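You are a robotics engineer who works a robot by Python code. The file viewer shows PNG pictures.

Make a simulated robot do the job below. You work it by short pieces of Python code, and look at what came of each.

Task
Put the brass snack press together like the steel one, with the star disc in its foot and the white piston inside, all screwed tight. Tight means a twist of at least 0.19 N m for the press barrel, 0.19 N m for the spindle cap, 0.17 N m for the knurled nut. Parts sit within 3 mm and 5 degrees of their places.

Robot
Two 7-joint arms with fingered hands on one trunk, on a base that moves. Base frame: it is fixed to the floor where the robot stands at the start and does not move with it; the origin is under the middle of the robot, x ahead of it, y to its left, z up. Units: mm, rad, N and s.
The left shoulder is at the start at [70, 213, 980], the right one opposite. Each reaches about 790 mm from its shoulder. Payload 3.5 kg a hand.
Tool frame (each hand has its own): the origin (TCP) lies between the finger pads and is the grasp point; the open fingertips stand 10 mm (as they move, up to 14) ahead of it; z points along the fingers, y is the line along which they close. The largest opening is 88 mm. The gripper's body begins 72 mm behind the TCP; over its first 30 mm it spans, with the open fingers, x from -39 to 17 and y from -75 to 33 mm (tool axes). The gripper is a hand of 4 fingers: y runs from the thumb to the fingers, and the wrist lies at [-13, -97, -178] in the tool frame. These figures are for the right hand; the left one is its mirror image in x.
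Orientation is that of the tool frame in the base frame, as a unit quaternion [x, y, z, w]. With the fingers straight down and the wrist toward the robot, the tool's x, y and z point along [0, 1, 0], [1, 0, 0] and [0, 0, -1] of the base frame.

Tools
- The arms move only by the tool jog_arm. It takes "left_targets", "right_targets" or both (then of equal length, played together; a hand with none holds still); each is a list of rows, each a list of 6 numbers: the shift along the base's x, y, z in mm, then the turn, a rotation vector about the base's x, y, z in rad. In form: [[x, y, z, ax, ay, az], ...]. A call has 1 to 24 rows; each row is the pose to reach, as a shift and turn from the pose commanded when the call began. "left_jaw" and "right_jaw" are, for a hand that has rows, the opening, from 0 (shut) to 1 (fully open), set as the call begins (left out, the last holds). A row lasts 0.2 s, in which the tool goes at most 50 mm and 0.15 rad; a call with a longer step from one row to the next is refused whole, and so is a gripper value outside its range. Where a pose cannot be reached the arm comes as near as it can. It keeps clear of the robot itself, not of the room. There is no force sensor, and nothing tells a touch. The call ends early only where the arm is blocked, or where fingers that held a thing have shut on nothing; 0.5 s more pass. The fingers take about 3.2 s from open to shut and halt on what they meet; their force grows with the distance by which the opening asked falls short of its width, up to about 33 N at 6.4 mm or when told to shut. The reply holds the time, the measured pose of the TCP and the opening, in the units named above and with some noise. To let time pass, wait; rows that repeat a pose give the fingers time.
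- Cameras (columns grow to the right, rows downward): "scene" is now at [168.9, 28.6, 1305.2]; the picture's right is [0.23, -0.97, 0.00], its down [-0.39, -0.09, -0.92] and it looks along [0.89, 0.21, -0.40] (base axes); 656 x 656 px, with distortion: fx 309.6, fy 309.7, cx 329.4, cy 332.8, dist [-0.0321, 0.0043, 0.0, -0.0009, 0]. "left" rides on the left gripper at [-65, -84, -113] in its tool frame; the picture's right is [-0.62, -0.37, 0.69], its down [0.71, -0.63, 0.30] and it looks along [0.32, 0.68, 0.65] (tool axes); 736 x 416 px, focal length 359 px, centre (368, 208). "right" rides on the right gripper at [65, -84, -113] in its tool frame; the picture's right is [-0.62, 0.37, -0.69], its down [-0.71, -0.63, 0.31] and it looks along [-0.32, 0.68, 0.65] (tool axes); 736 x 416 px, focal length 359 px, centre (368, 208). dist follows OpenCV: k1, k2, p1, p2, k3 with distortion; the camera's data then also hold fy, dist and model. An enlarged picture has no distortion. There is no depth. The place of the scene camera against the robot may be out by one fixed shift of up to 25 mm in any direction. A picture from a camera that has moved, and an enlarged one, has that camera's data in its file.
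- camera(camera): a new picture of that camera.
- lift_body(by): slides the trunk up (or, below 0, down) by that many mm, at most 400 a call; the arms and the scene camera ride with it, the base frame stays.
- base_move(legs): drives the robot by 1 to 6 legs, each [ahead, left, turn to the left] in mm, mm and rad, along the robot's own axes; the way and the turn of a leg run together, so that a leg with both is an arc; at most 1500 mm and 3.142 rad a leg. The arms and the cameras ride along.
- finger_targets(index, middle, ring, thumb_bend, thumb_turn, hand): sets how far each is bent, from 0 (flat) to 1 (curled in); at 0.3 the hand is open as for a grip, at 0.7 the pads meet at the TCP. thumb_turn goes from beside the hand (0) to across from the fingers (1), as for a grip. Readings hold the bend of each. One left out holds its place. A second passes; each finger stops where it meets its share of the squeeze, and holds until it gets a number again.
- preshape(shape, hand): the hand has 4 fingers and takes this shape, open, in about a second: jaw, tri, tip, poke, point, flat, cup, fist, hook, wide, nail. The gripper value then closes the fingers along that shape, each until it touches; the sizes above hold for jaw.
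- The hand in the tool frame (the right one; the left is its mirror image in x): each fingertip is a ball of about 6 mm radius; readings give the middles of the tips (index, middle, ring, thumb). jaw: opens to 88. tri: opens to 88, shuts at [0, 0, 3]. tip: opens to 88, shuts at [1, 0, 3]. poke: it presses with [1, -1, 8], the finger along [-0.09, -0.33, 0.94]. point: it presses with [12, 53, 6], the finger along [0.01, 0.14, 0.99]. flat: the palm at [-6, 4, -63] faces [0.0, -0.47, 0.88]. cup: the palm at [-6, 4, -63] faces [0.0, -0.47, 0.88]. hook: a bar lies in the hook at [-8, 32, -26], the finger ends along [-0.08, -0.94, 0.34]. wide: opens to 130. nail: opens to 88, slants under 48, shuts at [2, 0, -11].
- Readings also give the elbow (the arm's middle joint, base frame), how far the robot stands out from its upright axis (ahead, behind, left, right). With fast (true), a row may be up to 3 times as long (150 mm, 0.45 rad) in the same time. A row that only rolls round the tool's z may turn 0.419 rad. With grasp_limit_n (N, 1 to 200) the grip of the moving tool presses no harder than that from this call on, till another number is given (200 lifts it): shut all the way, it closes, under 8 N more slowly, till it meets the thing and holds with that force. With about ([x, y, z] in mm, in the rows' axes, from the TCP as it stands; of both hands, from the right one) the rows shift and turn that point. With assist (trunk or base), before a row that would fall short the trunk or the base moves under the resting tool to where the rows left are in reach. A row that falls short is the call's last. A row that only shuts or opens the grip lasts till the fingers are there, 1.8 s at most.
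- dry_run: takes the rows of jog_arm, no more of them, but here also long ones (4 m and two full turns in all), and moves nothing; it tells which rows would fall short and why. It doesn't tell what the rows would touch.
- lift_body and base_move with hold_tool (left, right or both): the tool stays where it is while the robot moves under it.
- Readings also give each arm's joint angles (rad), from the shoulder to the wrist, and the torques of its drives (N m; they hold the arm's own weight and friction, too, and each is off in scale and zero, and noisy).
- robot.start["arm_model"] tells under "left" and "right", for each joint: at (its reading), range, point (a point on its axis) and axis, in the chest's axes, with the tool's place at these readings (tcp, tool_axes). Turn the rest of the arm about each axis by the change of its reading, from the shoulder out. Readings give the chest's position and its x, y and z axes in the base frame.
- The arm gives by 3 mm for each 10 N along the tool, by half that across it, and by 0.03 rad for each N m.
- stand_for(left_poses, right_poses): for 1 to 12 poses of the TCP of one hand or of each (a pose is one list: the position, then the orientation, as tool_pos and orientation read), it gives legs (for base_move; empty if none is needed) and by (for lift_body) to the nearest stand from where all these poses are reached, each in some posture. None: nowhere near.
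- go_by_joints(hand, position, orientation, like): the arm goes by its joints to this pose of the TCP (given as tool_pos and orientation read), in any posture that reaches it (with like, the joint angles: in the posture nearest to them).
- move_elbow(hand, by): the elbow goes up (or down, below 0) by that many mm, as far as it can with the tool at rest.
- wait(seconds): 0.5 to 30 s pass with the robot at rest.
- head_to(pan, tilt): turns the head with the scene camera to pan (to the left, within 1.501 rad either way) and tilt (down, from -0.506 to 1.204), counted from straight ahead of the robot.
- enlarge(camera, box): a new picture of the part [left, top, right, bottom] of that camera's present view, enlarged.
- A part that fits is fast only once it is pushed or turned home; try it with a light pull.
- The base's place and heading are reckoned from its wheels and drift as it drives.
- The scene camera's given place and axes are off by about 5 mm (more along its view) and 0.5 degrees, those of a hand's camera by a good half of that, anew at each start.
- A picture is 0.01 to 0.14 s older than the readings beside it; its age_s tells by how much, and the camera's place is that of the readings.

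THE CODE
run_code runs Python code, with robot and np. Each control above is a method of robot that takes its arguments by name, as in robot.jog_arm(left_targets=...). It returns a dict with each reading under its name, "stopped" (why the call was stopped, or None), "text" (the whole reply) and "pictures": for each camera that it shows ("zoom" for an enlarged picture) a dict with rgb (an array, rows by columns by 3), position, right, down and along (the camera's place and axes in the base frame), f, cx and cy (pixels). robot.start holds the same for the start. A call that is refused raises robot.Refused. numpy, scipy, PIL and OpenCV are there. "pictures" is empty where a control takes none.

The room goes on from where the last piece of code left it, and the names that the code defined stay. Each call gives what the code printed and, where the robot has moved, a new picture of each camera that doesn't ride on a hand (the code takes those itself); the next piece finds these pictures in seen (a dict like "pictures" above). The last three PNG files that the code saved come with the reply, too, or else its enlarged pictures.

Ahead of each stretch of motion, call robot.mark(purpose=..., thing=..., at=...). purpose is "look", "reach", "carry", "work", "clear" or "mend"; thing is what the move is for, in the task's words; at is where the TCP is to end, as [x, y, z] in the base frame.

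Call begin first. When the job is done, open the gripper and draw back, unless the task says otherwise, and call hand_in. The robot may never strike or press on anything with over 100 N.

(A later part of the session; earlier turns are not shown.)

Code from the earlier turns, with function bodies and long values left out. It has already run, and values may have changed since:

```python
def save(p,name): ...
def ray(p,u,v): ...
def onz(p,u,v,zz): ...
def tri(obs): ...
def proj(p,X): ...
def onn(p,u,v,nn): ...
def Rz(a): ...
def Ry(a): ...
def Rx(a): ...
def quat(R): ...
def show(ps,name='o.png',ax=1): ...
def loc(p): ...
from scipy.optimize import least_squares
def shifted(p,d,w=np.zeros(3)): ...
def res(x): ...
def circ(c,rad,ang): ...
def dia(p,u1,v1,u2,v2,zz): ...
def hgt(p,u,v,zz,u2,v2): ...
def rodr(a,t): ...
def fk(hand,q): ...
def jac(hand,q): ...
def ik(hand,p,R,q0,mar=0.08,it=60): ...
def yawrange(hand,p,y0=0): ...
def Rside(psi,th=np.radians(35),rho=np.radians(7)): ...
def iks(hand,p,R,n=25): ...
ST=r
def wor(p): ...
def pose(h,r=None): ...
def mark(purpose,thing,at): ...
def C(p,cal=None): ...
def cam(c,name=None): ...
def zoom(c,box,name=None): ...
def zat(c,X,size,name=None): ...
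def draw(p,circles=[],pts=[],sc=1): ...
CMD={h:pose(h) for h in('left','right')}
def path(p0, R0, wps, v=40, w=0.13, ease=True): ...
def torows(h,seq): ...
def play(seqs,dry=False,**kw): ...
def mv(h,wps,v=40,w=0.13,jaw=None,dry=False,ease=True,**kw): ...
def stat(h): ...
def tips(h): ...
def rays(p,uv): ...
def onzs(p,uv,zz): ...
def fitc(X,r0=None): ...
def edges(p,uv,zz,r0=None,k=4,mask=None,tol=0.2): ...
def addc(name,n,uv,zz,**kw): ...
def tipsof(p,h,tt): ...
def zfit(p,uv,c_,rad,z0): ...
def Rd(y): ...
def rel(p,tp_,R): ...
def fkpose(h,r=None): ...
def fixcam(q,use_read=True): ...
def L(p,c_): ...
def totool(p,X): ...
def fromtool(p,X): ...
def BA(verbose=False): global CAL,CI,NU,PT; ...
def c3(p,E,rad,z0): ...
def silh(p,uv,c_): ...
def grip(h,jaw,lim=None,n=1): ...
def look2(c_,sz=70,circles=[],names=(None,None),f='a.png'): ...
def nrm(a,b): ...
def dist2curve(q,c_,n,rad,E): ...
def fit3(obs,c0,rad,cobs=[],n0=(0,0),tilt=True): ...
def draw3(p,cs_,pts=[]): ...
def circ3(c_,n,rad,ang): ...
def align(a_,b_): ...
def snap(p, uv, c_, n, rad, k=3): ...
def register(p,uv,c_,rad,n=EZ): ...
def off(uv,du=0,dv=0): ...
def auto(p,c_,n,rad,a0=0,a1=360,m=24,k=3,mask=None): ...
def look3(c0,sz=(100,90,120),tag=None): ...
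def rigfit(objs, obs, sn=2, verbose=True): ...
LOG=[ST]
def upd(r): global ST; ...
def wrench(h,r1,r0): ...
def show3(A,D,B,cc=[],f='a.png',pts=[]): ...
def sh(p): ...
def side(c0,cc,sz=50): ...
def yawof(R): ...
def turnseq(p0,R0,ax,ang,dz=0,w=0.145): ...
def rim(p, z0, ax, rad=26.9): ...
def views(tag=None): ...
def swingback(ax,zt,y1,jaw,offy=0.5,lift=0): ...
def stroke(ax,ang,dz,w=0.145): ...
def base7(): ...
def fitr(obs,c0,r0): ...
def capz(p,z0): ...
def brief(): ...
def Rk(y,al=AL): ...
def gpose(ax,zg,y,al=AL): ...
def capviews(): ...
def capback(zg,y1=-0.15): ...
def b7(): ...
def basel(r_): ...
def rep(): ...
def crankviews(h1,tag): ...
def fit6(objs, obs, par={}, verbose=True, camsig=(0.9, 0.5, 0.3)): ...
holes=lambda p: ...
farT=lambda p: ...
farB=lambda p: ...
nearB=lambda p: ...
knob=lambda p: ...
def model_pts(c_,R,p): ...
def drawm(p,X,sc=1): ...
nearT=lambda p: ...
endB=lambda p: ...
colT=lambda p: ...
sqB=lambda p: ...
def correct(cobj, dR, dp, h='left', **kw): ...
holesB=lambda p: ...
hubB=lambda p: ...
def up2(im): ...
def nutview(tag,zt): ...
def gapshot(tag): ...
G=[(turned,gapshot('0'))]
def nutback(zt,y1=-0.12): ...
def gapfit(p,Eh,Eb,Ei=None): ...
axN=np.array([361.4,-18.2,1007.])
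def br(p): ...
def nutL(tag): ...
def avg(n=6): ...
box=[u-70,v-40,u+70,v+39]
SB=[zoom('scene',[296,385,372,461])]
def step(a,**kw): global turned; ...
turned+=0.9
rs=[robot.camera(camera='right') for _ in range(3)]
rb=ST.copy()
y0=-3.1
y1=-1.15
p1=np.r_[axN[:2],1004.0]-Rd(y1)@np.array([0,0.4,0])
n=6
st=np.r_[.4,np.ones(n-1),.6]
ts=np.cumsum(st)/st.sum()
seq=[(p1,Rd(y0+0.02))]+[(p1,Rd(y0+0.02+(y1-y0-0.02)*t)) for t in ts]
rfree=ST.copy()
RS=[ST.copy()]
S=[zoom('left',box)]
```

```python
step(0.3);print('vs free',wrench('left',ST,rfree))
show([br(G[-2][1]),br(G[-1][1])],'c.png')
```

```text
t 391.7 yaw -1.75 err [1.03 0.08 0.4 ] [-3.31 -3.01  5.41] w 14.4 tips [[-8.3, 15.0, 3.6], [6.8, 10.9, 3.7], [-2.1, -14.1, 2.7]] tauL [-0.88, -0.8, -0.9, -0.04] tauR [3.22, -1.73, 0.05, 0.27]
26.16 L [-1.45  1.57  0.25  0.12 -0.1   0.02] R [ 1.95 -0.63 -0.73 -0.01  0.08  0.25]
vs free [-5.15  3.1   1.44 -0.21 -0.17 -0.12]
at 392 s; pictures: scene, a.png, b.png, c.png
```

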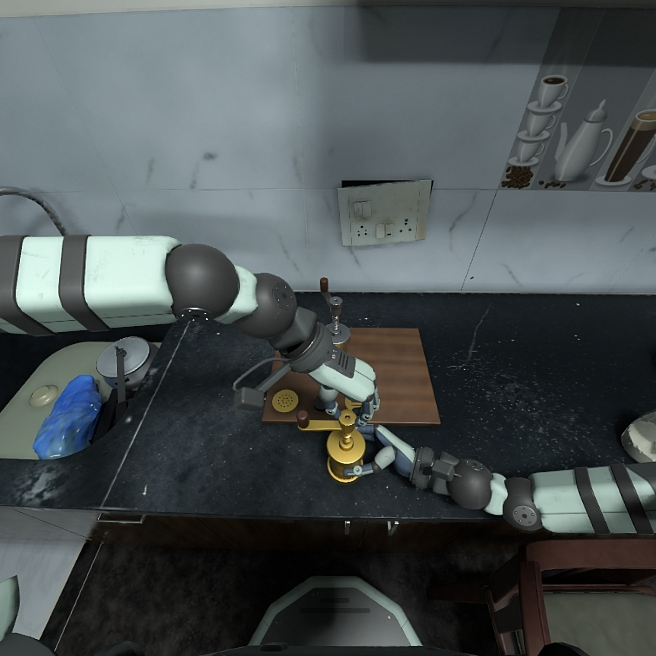

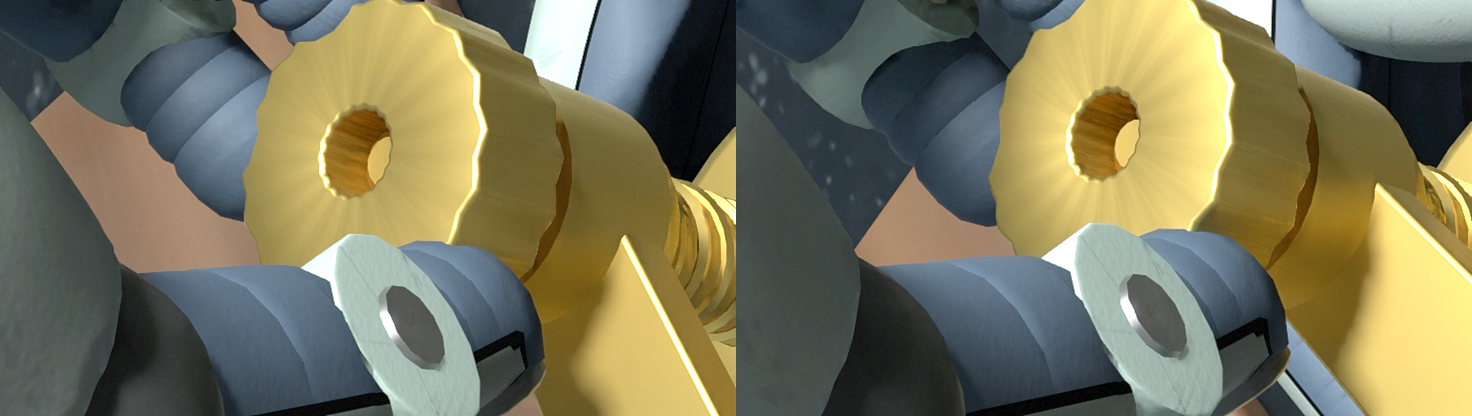

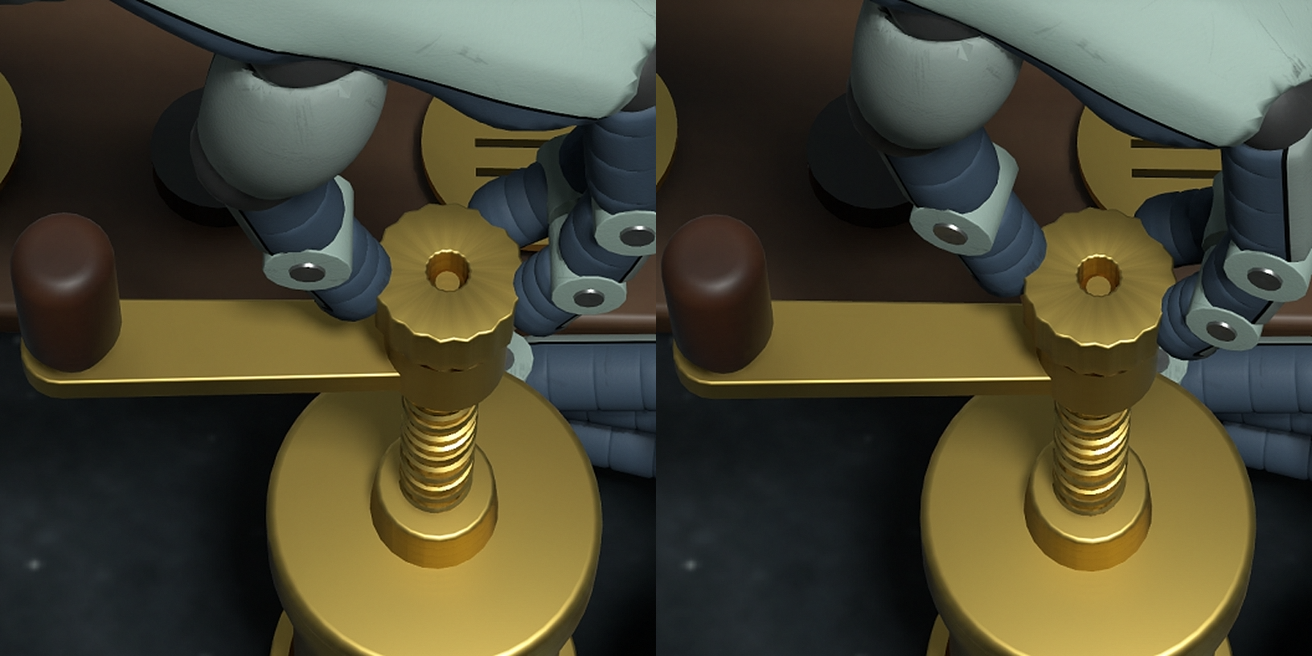

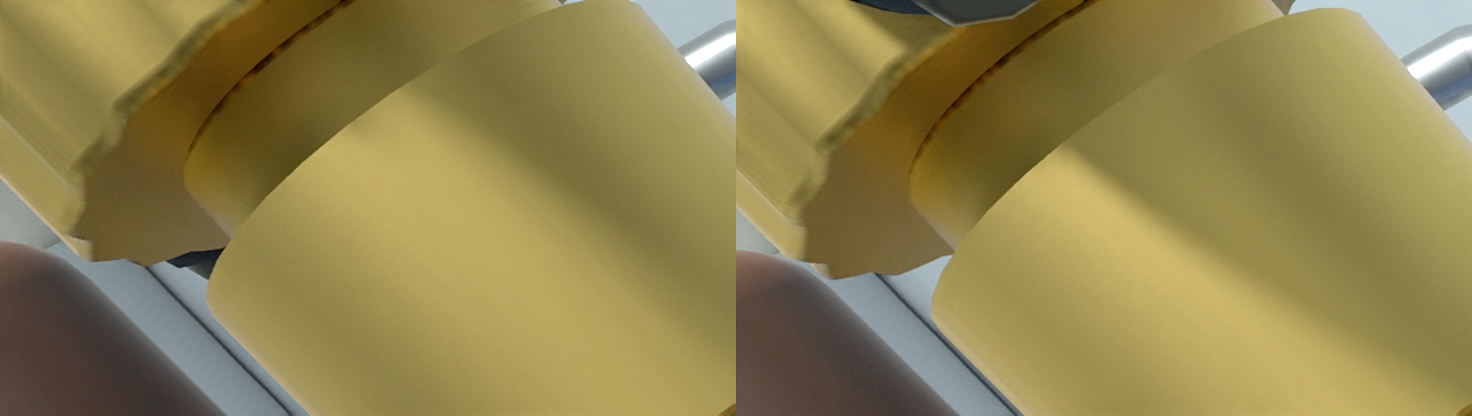

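```python
def step2(a,dx,**kw):
    global turned
    seq=turnseq(*CMD['left'],axN,-a,0,w=0.1);n=len(seq)
    seq=[(p_+R_[:,0]*dx*(i+1)/n,R_) for i,(p_,R_) in enumerate(seq)]
    mark('work','knurled nut',seq[-1][0])
    play({'left':seq},**kw);brief();turned+=a;RS.append(ST.copy())
    print(round(turned,2),'L',wrench('left',RS[-1],RS[-2]),'R',wrench('right',RS[-1],RS[0]));print('vs free',wrench('left',ST,rfree))
    S.append(zoom('left',box));SB.append(zoom('scene',[296,385,372,461]));G.append((turned,gapshot('x')))
    show([br(S[-2]),br(S[-1])],'a.png');show([SB[-2]['rgb'],SB[-1]['rgb']],'b.png');show([br(G[-2][1]),br(G[-1][1])],'c.png')
step2(0.27,-1.8)
```

```text
t 393.0 yaw -2.02 err [ 2.13 -1.71  1.7 ] [-7.37 -5.08  7.31] w 15.0 tips [[-6.5, 15.8, 3.9], [6.6, 10.3, 2.0], [-2.4, -15.9, 1.0]] tauL [-0.19, -0.79, -1.35, 0.01] tauR [2.38, -1.63, 0.21, 0.36]
26.43 L [-1.93  1.03  1.08  0.04 -0.03 -0.02] R [ 3.16 -2.56 -1.74  0.07  0.19  0.51]
vs free [-7.01  3.9   2.3  -0.19 -0.2  -0.13]
at 393 s; pictures: scene, a.png, b.png, c.png
```

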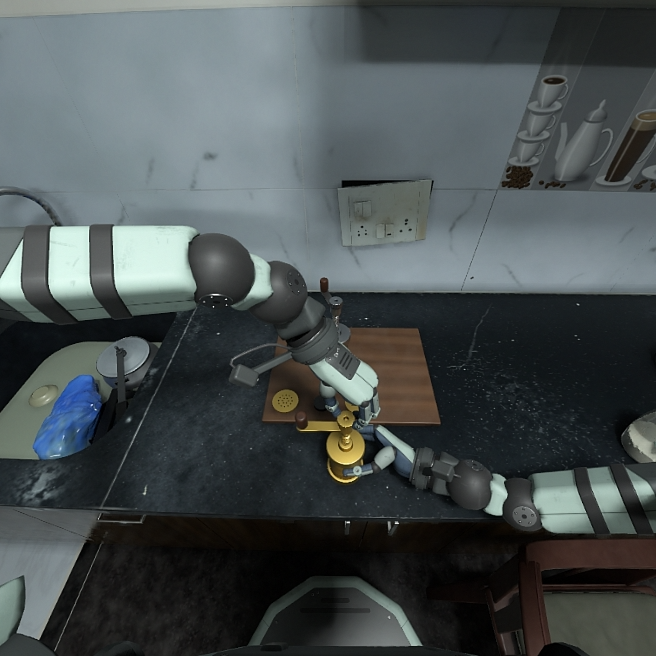

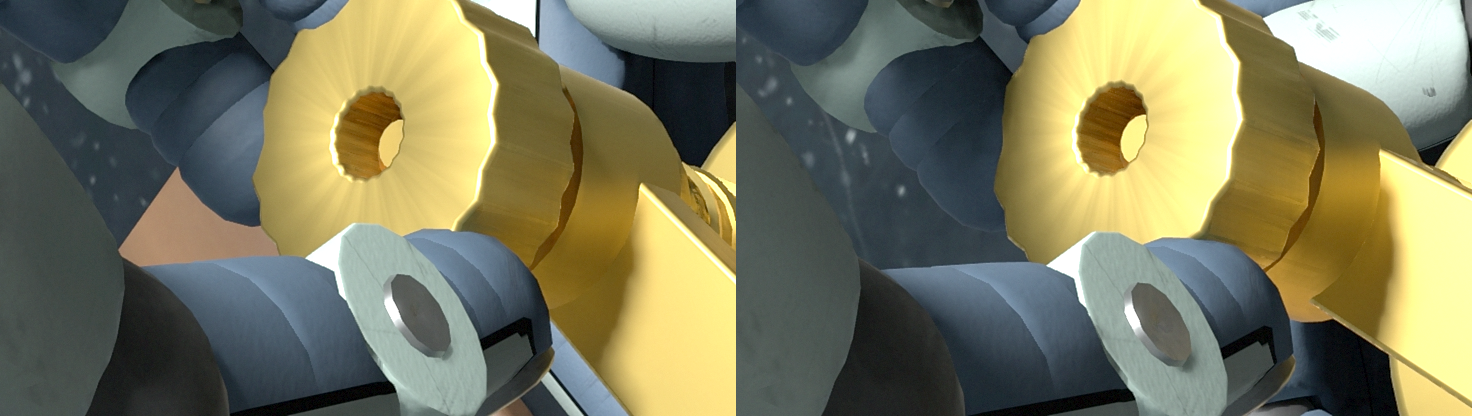

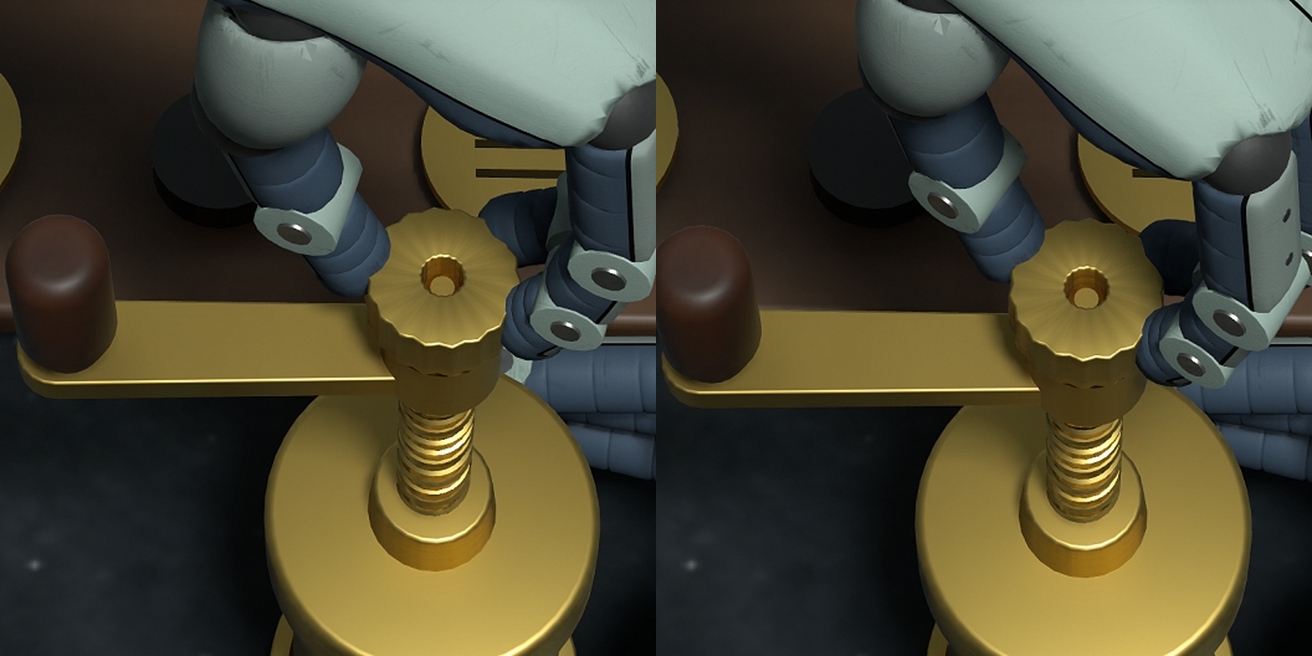

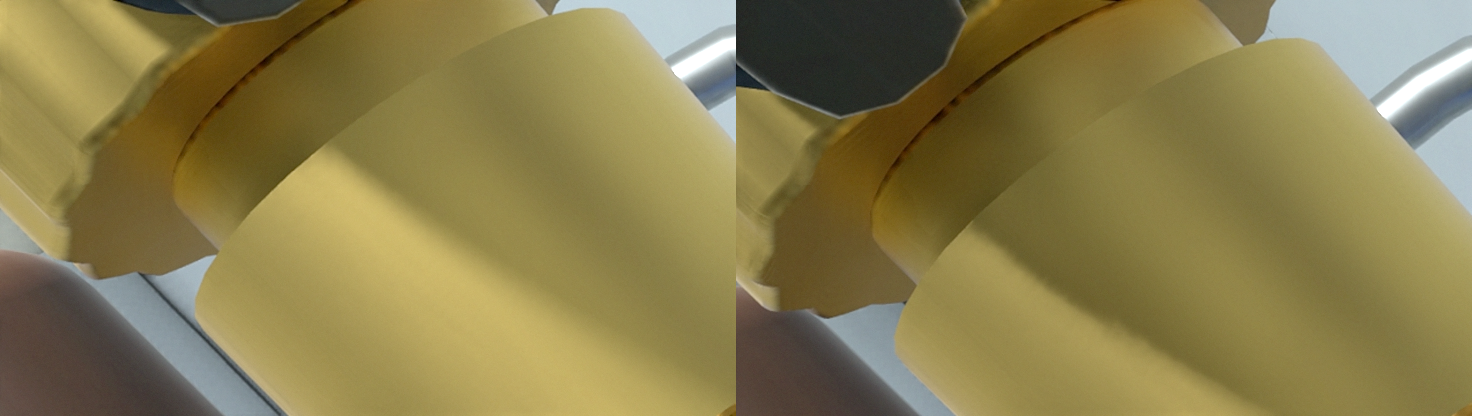

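```python
step2(0.3,5.5)
```

```text
t 394.3 yaw -2.32 err [-1.52 -1.06  1.4 ] [-10.74   5.71  -5.15] w 6.9 tips [[-6.6, 4.9, 2.1], [7.3, 6.4, 1.4], [3.1, -1.2, -1.1]] tauL [-2.44, 0.17, -0.57, 0.0] tauR [2.76, -1.0, -0.32, 0.23]
26.73 L [6.18 3.54 0.51 0.15 0.03 0.05] R [-0.15 -6.8  -1.78  0.02  0.16  0.86]
vs free [-0.78  7.32  2.57 -0.07 -0.16 -0.07]
at 394 s; pictures: scene, a.png, b.png, c.png
```

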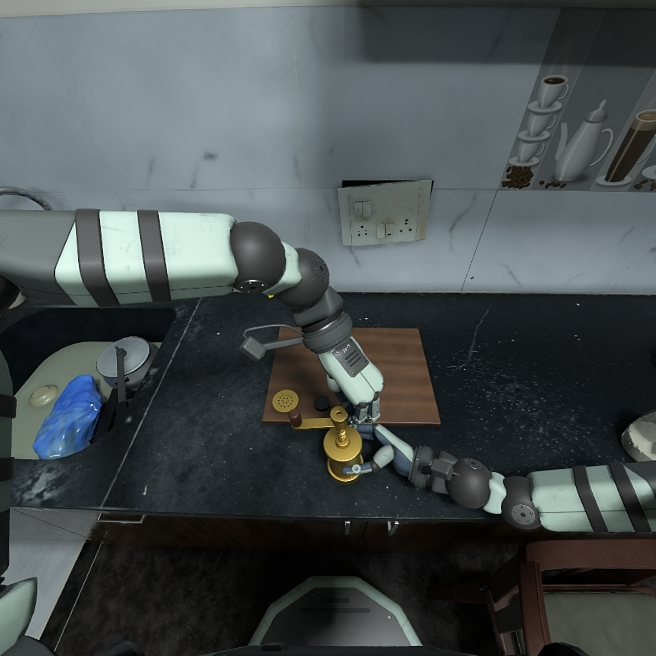

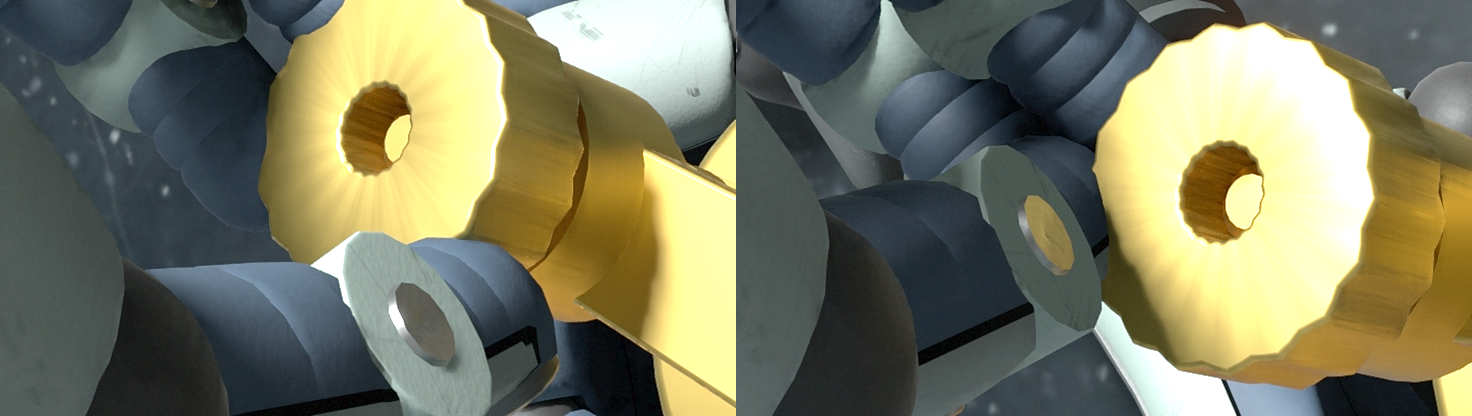

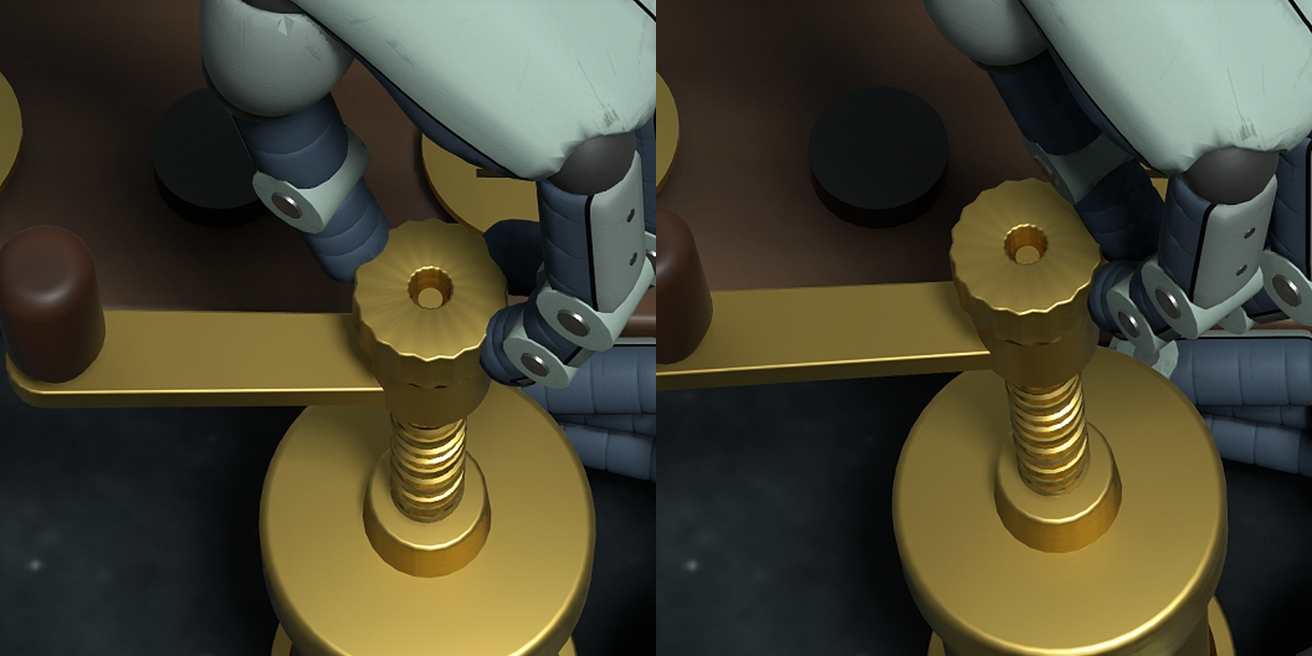

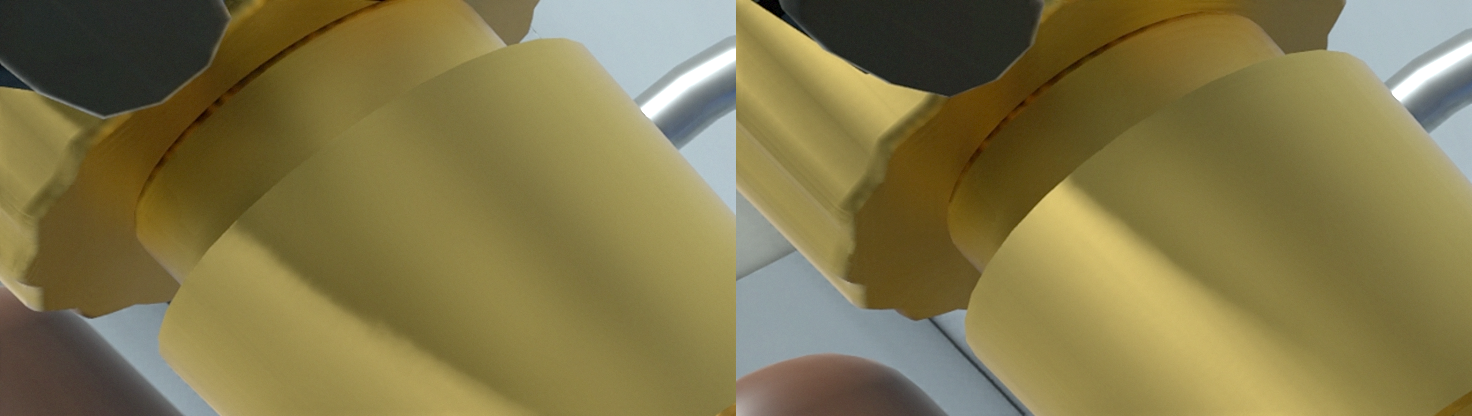

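```python
p0,R0=CMD['left']
p1=np.r_[axN[:2],1004.0]-R0@np.array([0,0.4,0])
mark('mend','knurled nut',p1)
seq=[(p0+[0,-2,0],R0),(p0+[0,-3.5,0],R0),(p0+[0,-3.5,0.2],R0),(p0+[0,-2.5,0.2],R0),(p0+[0,-1.5,0.2],R0),(p0,R0),((p0+p1)/2,R0),(p1,R0)]
play({'left':seq},left_jaw=36/88);brief();stat('right')
S.append(zoom('left',box));SB.append(zoom('scene',[296,385,372,461]));G.append((turned,gapshot('x')))
F=zoom('scene',[290,390,400,500])
show([br(S[-1]),br(G[-1][1])],'a.png');show([SB[-7]['rgb'],SB[-1]['rgb']],'b.png');show([F['rgb']],'c.png')
```

```text
t 396.2 yaw -2.32 err [-0.45  0.03 -0.2 ] [-1.96  4.02 -1.17] w 35.7 tips [[-7.6, 24.4, 3.3], [6.2, 23.6, 3.8], [-0.2, -24.8, 3.0]] tauL [-2.88, -0.68, -0.24, -0.02] tauR [3.71, -1.3, -0.42, 0.05]
right t 396.2 p [360.32 -17.43 877.6 ] err [-2.27 -1.7   2.1 ] rot err mrad [ 3.05 -2.48 -5.8 ] w 40.0 bend [0.51, 0.49, 0.47, 0.55, 1.0]
   tips [[4.6, 27.2, 3.2], [-8.7, 29.4, 2.1], [-22.9, 30.9, 0.6], [-1.7, -29.4, 2.4]] q [1.206, 0.96, 0.935, 2.119, -0.557, -0.068, -0.667] tau [8.51, 1.06, 3.52, 3.71, -1.3, -0.42, 0.05]
at 396 s; pictures: scene, a.png, b.png, c.png
```

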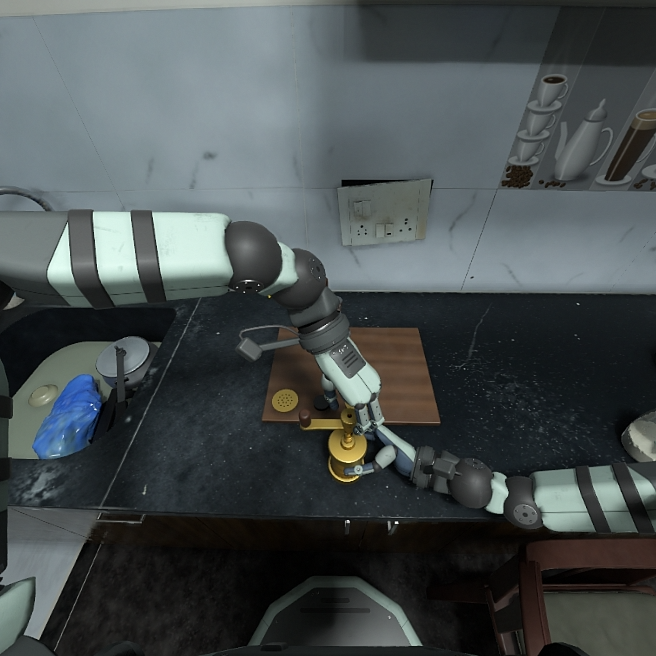

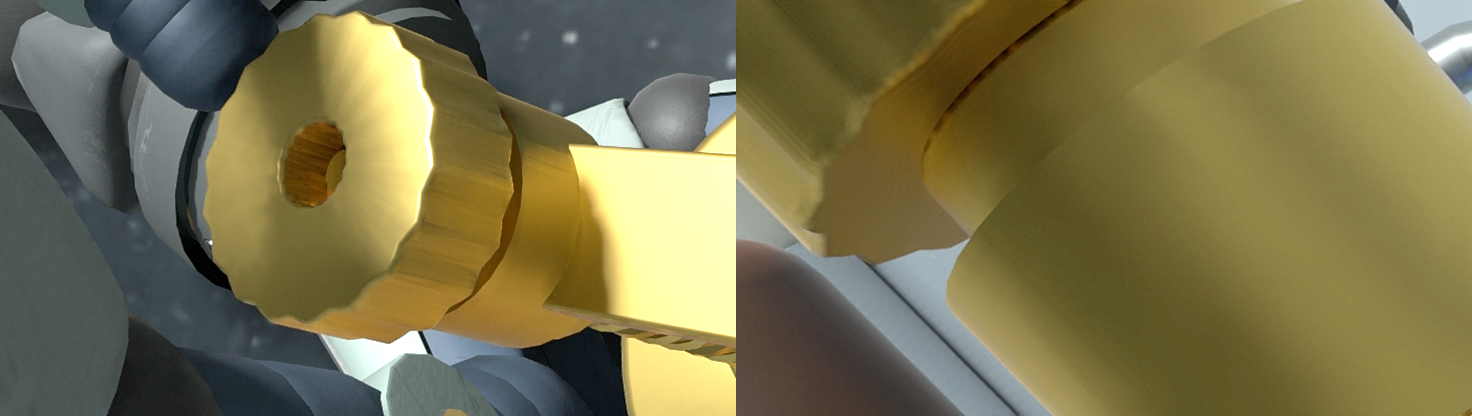

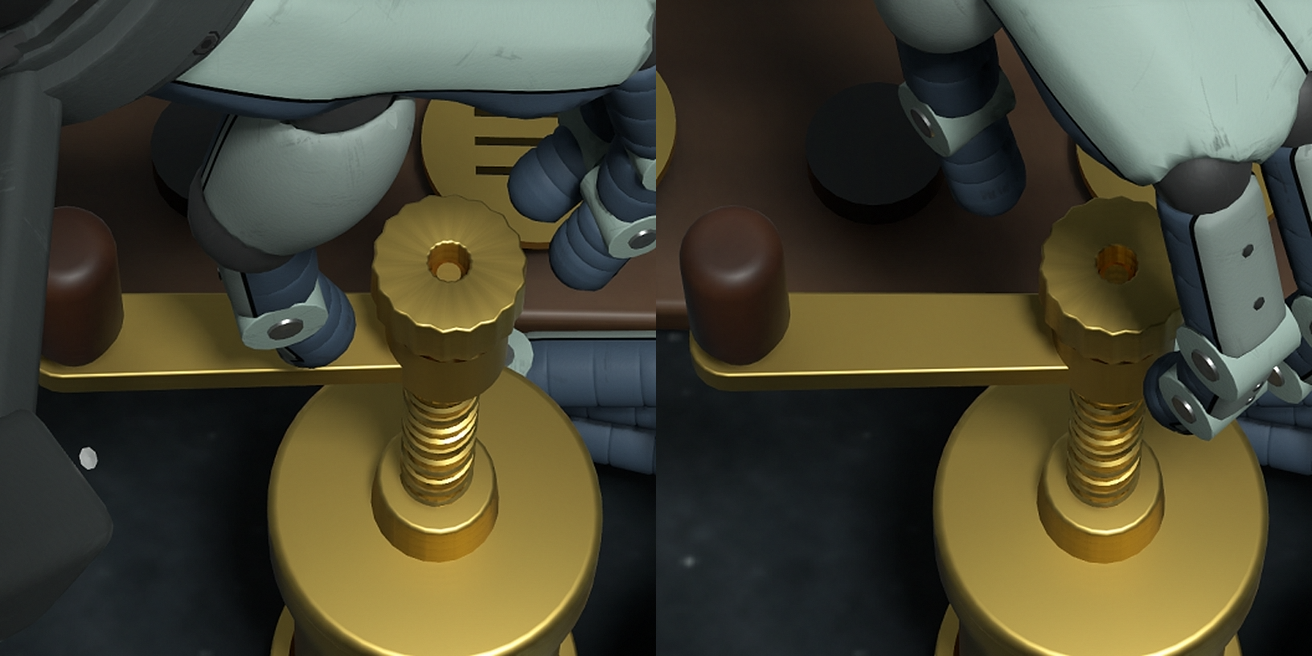

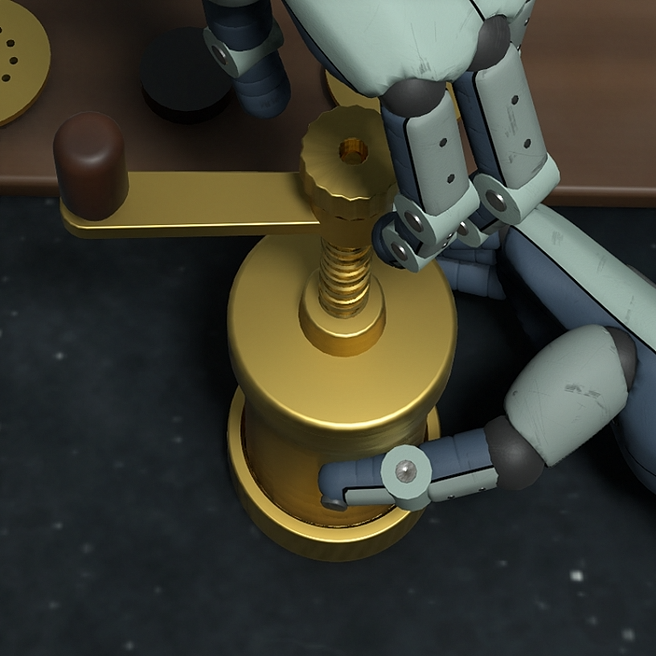

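```python
print(len(LOG), list(LOG[-1].keys()) if isinstance(LOG[-1],dict) else LOG[-1])
J=jac('left',np.array(ST['left_joint angles']));R_=pose('left')[1]
print(np.round(R_.T@J[:3]/1000,3));print(np.round(R_.T@J[3:],2))
```

```text
150 ['stopped', 'text', 'time', 'left_tool_pos', 'left_orientation', 'left_grip_width', 'left_shape', 'left_bend', 'left_fingertips', 'left_joint angles', 'left_joint torques', 'left_elbow', 'right_tool_pos', 'right_orientation', 'right_grip_width', 'right_shape', 'right_bend', 'right_fingertips', 'right_joint angles', 'right_joint torques', 'right_elbow', "left joints allow a turn about the tool's z of", 'trunk travel left (down, up)', 'robot x, y, heading', 'stands out', 'chest position', 'chest axes', 'head pan, tilt', 'pictures']
[[ 0.09  0.02  0.11 -0.31 -0.11  0.18 -0.03]
 [-0.09 -0.25  0.24  0.19 -0.14 -0.07  0.01]
 [-0.29 -0.13 -0.28  0.14  0.08  0.05 -0.01]]
[[ 0.68 -0.41 -0.34  0.03  0.55  0.42 -0.  ]
 [ 0.73  0.39  0.77 -0.56 -0.68  0.72 -0.6 ]
 [ 0.   -0.83  0.53  0.83 -0.48 -0.55 -0.8 ]]
at 396 s; pictures: none, as the robot has not moved
```

```python
def gfeat(h,q):
    p,R,pts,axs=fk(h,np.array(q));pts=np.array(pts)/1000;axs=np.array(axs);p=p/1000;g=np.array([0,0,9.81])
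    Fm=[]
    # point masses at joint points k (act on joints < k) and hand mass with free COM
    for k in range(1,7):
        Fm.append([np.cross(pts[k]-pts[j],g)@axs[j] if j<k else 0 for j in range(7)])
    Fm.append([np.cross(p-pts[j],g)@axs[j] for j in range(7)])
    for i in range(3): Fm.append([np.cross(R[:,i]*0.1,g)@axs[j] for j in range(7)])
    for k in range(0,6):
        e1=axs[k+1];e2=np.cross(axs[k],axs[k+1])
        for e in (axs[k],e1,e2): Fm.append([np.cross(e*0.01,g)@axs[j] if j<=k else 0 for j in range(7)])
    return np.array(Fm).T
LL=[r for r in LOG if 'left_joint torques' in r]
X_=np.array([gfeat('left',r['left_joint angles']) for r in LL]);Y_=np.array([r['left_joint torques'] for r in LL]);T_=np.array([r['time'] for r in LL])
sig=np.array([.5,.4,.3,.3,.12,.12,.04]);nf=X_.shape[2]
def res(x): return np.r_[(((X_@x[:nf])*(1+x[nf:nf+7])+x[nf+7:]-Y_)/sig).ravel(),x[:nf]*0.3,x[nf:nf+7]*15]
og=least_squares(res,np.zeros(nf+14),loss='cauchy',f_scale=1.5,x_scale='jac') if False else least_squares(res,np.zeros(nf+14))
og=least_squares(res,og.x,loss='cauchy',f_scale=1.2);xg=og.x
E_=Y_-((X_@xg[:nf])*(1+xg[nf:nf+7])+xg[nf+7:]);sg=1.48*np.median(abs(E_),0);print('sigma',sg,'scale',xg[nf:nf+7])
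def wabs(r):
    q=np.array(r['left_joint angles']);e=(np.array(r['left_joint torques'])-((gfeat('left',q)@xg[:nf])*(1+xg[nf:nf+7])+xg[nf+7:]))/(1+xg[nf:nf+7])
    J=jac('left',q);J[:3]/=1000
    A_=np.vstack([J.T/sg[:,None],np.diag([.05,.05,.05,8,8,.5])]);return np.linalg.lstsq(A_,np.r_[e/sg,np.zeros(6)],rcond=None)[0]
for r in LL:
    if r['time']>282 or abs(wabs(r)[5])>0.15: print(round(r['time'],1),round(r['left_grip_width'],1),wabs(r))
```

```text
sigma [0.46 0.48 0.29 0.49 0.15 0.21 0.05] scale [-0.18  0.02 -0.28  0.2   0.01 -0.   -0.02]
126.8 46.6 [-0.12 -0.38 -3.09  0.   -0.02 -0.29]
128.2 46.1 [ 1.48  0.23 -6.19 -0.   -0.01 -0.34]
135.8 41.6 [ 3.24 -0.73 -9.65 -0.01 -0.05 -0.22]
136.9 42.4 [ 0.66 -1.02 -9.57  0.01 -0.03 -0.48]
137.8 45.1 [  0.45  -2.97 -10.74   0.02   0.    -0.59]
225.5 67.2 [-0.95  0.29  0.08 -0.01 -0.03  0.18]
227.0 55.6 [-0.73  1.2   2.37  0.01  0.01  0.16]
228.9 56.0 [ 0.8   0.23  0.38  0.02 -0.03  0.18]
239.5 56.0 [ 0.54 -0.32 -0.52 -0.02 -0.01  0.18]
244.0 56.8 [-1.29 -0.77  2.35  0.   -0.04 -0.17]
244.7 52.4 [-1.31 -1.58  1.55 -0.04 -0.01 -0.23]
245.6 54.1 [ 0.28 -0.37  0.02 -0.05 -0.   -0.24]
246.6 53.0 [-0.46 -0.48 -1.51 -0.03 -0.02 -0.35]
247.5 53.0 [-0.52  0.22 -0.57  0.   -0.02 -0.38]
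248.9 53.7 [ 0.87 -0.1  -3.54  0.03 -0.02 -0.46]
284.3 19.8 [ 0.33  0.28  0.32 -0.03  0.03 -0.04]
285.2 19.8 [-0.15  0.41  0.41 -0.02  0.01 -0.02]
286.3 19.8 [-0.03  0.04 -0.52 -0.04 -0.   -0.01]
286.9 19.6 [ 0.22 -1.79 -2.47  0.01  0.02 -0.02]
290.3 19.4 [ 1.51 -0.51 -3.01 -0.05  0.03 -0.03]
293.5 31.2 [ 0.04 -0.43 -1.    0.02 -0.   -0.04]
295.5 18.9 [-2.14  1.74  4.37 -0.02  0.01 -0.02]
300.4 17.1 [ 0.9  -1.87  0.51 -0.01 -0.02  0.05]
304.2 34.6 [-0.27  0.2   0.42 -0.04  0.01  0.05]
305.5 21.0 [ 0.81 -0.94 -0.76  0.01 -0.02  0.09]
310.3 17.2 [ 1.36  1.55 -0.11 -0.   -0.01 -0.08]
314.4 33.8 [ 1.51 -0.12 -2.53 -0.04  0.03 -0.07]
315.9 17.5 [-0.68  0.61  1.41 -0.01  0.02 -0.01]
320.8 18.1 [ 0.9  -0.12  0.42 -0.04  0.05  0.09]
324.6 33.8 [-0.5   0.46  0.92  0.02 -0.    0.03]
326.7 19.4 [ 0.43 -0.31  3.    0.    0.01 -0.03]
331.4 18.1 [ 1.28  1.06  3.25  0.02 -0.   -0.12]
335.3 33.5 [-0.48  0.13  0.22  0.03 -0.    0.  ]
336.6 16.7 [ 0.73  1.93  0.91 -0.    0.    0.02]
339.7 15.8 [-2.75  1.64  0.06  0.01 -0.01  0.12]
341.0 15.6 [-0.76  2.5   1.19  0.02 -0.03  0.12]
343.1 13.3 [ 0.09  3.2  -0.52  0.02  0.03 -0.06]
347.0 34.2 [ 1.11 -0.7  -2.25  0.01 -0.01 -0.01]
348.5 16.9 [-1.02 -0.08  1.58 -0.01 -0.   -0.  ]
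351.7 16.6 [ 0.52  0.76 -1.47  0.   -0.   -0.02]
353.6 16.6 [ 0.41  2.82  1.67 -0.02  0.01 -0.05]
354.9 16.6 [ 0.42  0.89  1.18 -0.02  0.05 -0.08]
356.6 16.2 [ 1.51  1.39  2.94  0.03 -0.01 -0.09]
360.8 33.8 [ 0.63 -0.58 -2.    0.02 -0.02 -0.08]
362.3 16.9 [-0.78  1.01  0.83  0.   -0.   -0.  ]
364.6 15.5 [-0.42  1.8   0.46  0.01 -0.02  0.04]
366.3 15.7 [-0.39  0.73 -0.27  0.04 -0.04  0.03]
368.4 17.0 [ 1.03  1.57 -1.11  0.01 -0.02  0.08]
370.1 15.8 [ 1.55  1.44 -0.11  0.   -0.02  0.02]
374.0 33.8 [-1.26  0.26  1.5   0.02 -0.01  0.09]
375.5 17.1 [-0.2   0.6   1.37  0.01  0.04 -0.04]
377.5 18.3 [-0.4   0.85  1.01  0.03  0.01 -0.04]
379.1 18.6 [-1.57  0.73 -0.98  0.01  0.02 -0.07]
381.7 17.4 [ 0.3   2.46 -0.16 -0.06  0.08  0.05]
383.0 16.7 [-0.58  1.72  1.83  0.04 -0.05 -0.  ]
384.3 17.0 [ 0.27  1.79 -0.2   0.01 -0.01 -0.09]
385.9 32.9 [-0.13  0.14  1.26 -0.02  0.01  0.02]
388.0 33.0 [-0.92  0.64  1.43  0.06 -0.02  0.06]
389.3 13.5 [-0.39 -0.28  0.24  0.01  0.01  0.05]
390.4 14.6 [-3.2   1.35  1.79 -0.02  0.01 -0.15]
391.7 14.4 [-3.62  1.94  0.5  -0.   -0.   -0.16]
393.0 15.0 [-5.21  2.17  0.84  0.01 -0.01 -0.18]
394.3 6.9 [-0.25  4.31 -0.93  0.04 -0.02 -0.06]
396.2 35.7 [-0.01  0.31  0.01  0.   -0.01 -0.01]
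at 396 s; pictures: none, as the robot has not moved
```

```python
axN=np.array([361.0,-20.2,1007.])
p0,R0=CMD['left'];y0=-2.32;y1=-1.1
p1=np.r_[axN[:2],1003.8]-Rd(y1)@np.array([0.9,0.3,0]);n=4;st=np.r_[.4,np.ones(n-1),.6];ts=np.cumsum(st)/st.sum()
mark('mend','knurled nut',p1)
seq=[(p1,Rd(y0+0.05))]+[(p1,Rd(y0+0.05+(y1-y0-0.05)*t)) for t in ts]
play({'left':seq});brief();rfree=ST.copy();print(wabs(ST))
SB.append(zoom('scene',[296,385,372,461]));SBfree=SB[-1]
mark('work','knurled nut',p1)
grip('left',14/88,21);brief();RS=[ST.copy()];print(wabs(ST))
S=[zoom('left',box)];SB.append(zoom('scene',[296,385,372,461]))
show([SB[-2]['rgb'],SB[-1]['rgb']],'c.png')
step(0.5);print(wabs(ST))
```

```text
t 397.9 yaw -1.1 err [-1.11 -1.18  2.2 ] [ 0.    0.   -2.17] w 35.6 tips [[-7.6, 24.4, 3.3], [6.2, 23.6, 3.8], [-0.2, -24.8, 3.0]] tauL [-2.86, -0.64, 0.17, -0.01] tauR [3.84, -1.6, -0.45, 0.1]
[-0.38  0.38 -0.33  0.02 -0.01  0.03]
t 399.2 yaw -1.1 err [-0.59 -0.92  0.1 ] [ 0.    0.   -2.17] w 18.2 tips [[-7.4, 15.0, 2.4], [7.8, 14.5, 2.9], [0.1, -15.4, 2.5]] tauL [-3.28, -0.94, 0.23, 0.0] tauR [4.14, -1.57, -0.37, 0.11]
[-0.23 -0.34  0.57 -0.02  0.02 -0.01]
t 400.9 yaw -1.6 err [-0.48 -0.19  0.6 ] [ 3.83 -1.16  5.81] w 15.6 tips [[-6.5, 14.4, 3.0], [7.6, 13.0, 2.6], [-4.4, -15.2, 2.6]] tauL [-1.96, -0.66, -0.29, -0.05] tauR [3.71, -1.43, -0.45, 0.21]
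27.23 L [-2.92  0.68 -0.24  0.27 -0.2  -0.02] R [ 1.06 -0.1  -0.96  0.15  0.11  0.34]
[-1.29  0.64 -1.31  0.03 -0.01 -0.06]
at 401 s; pictures: scene, c.png, a.png, b.png
```

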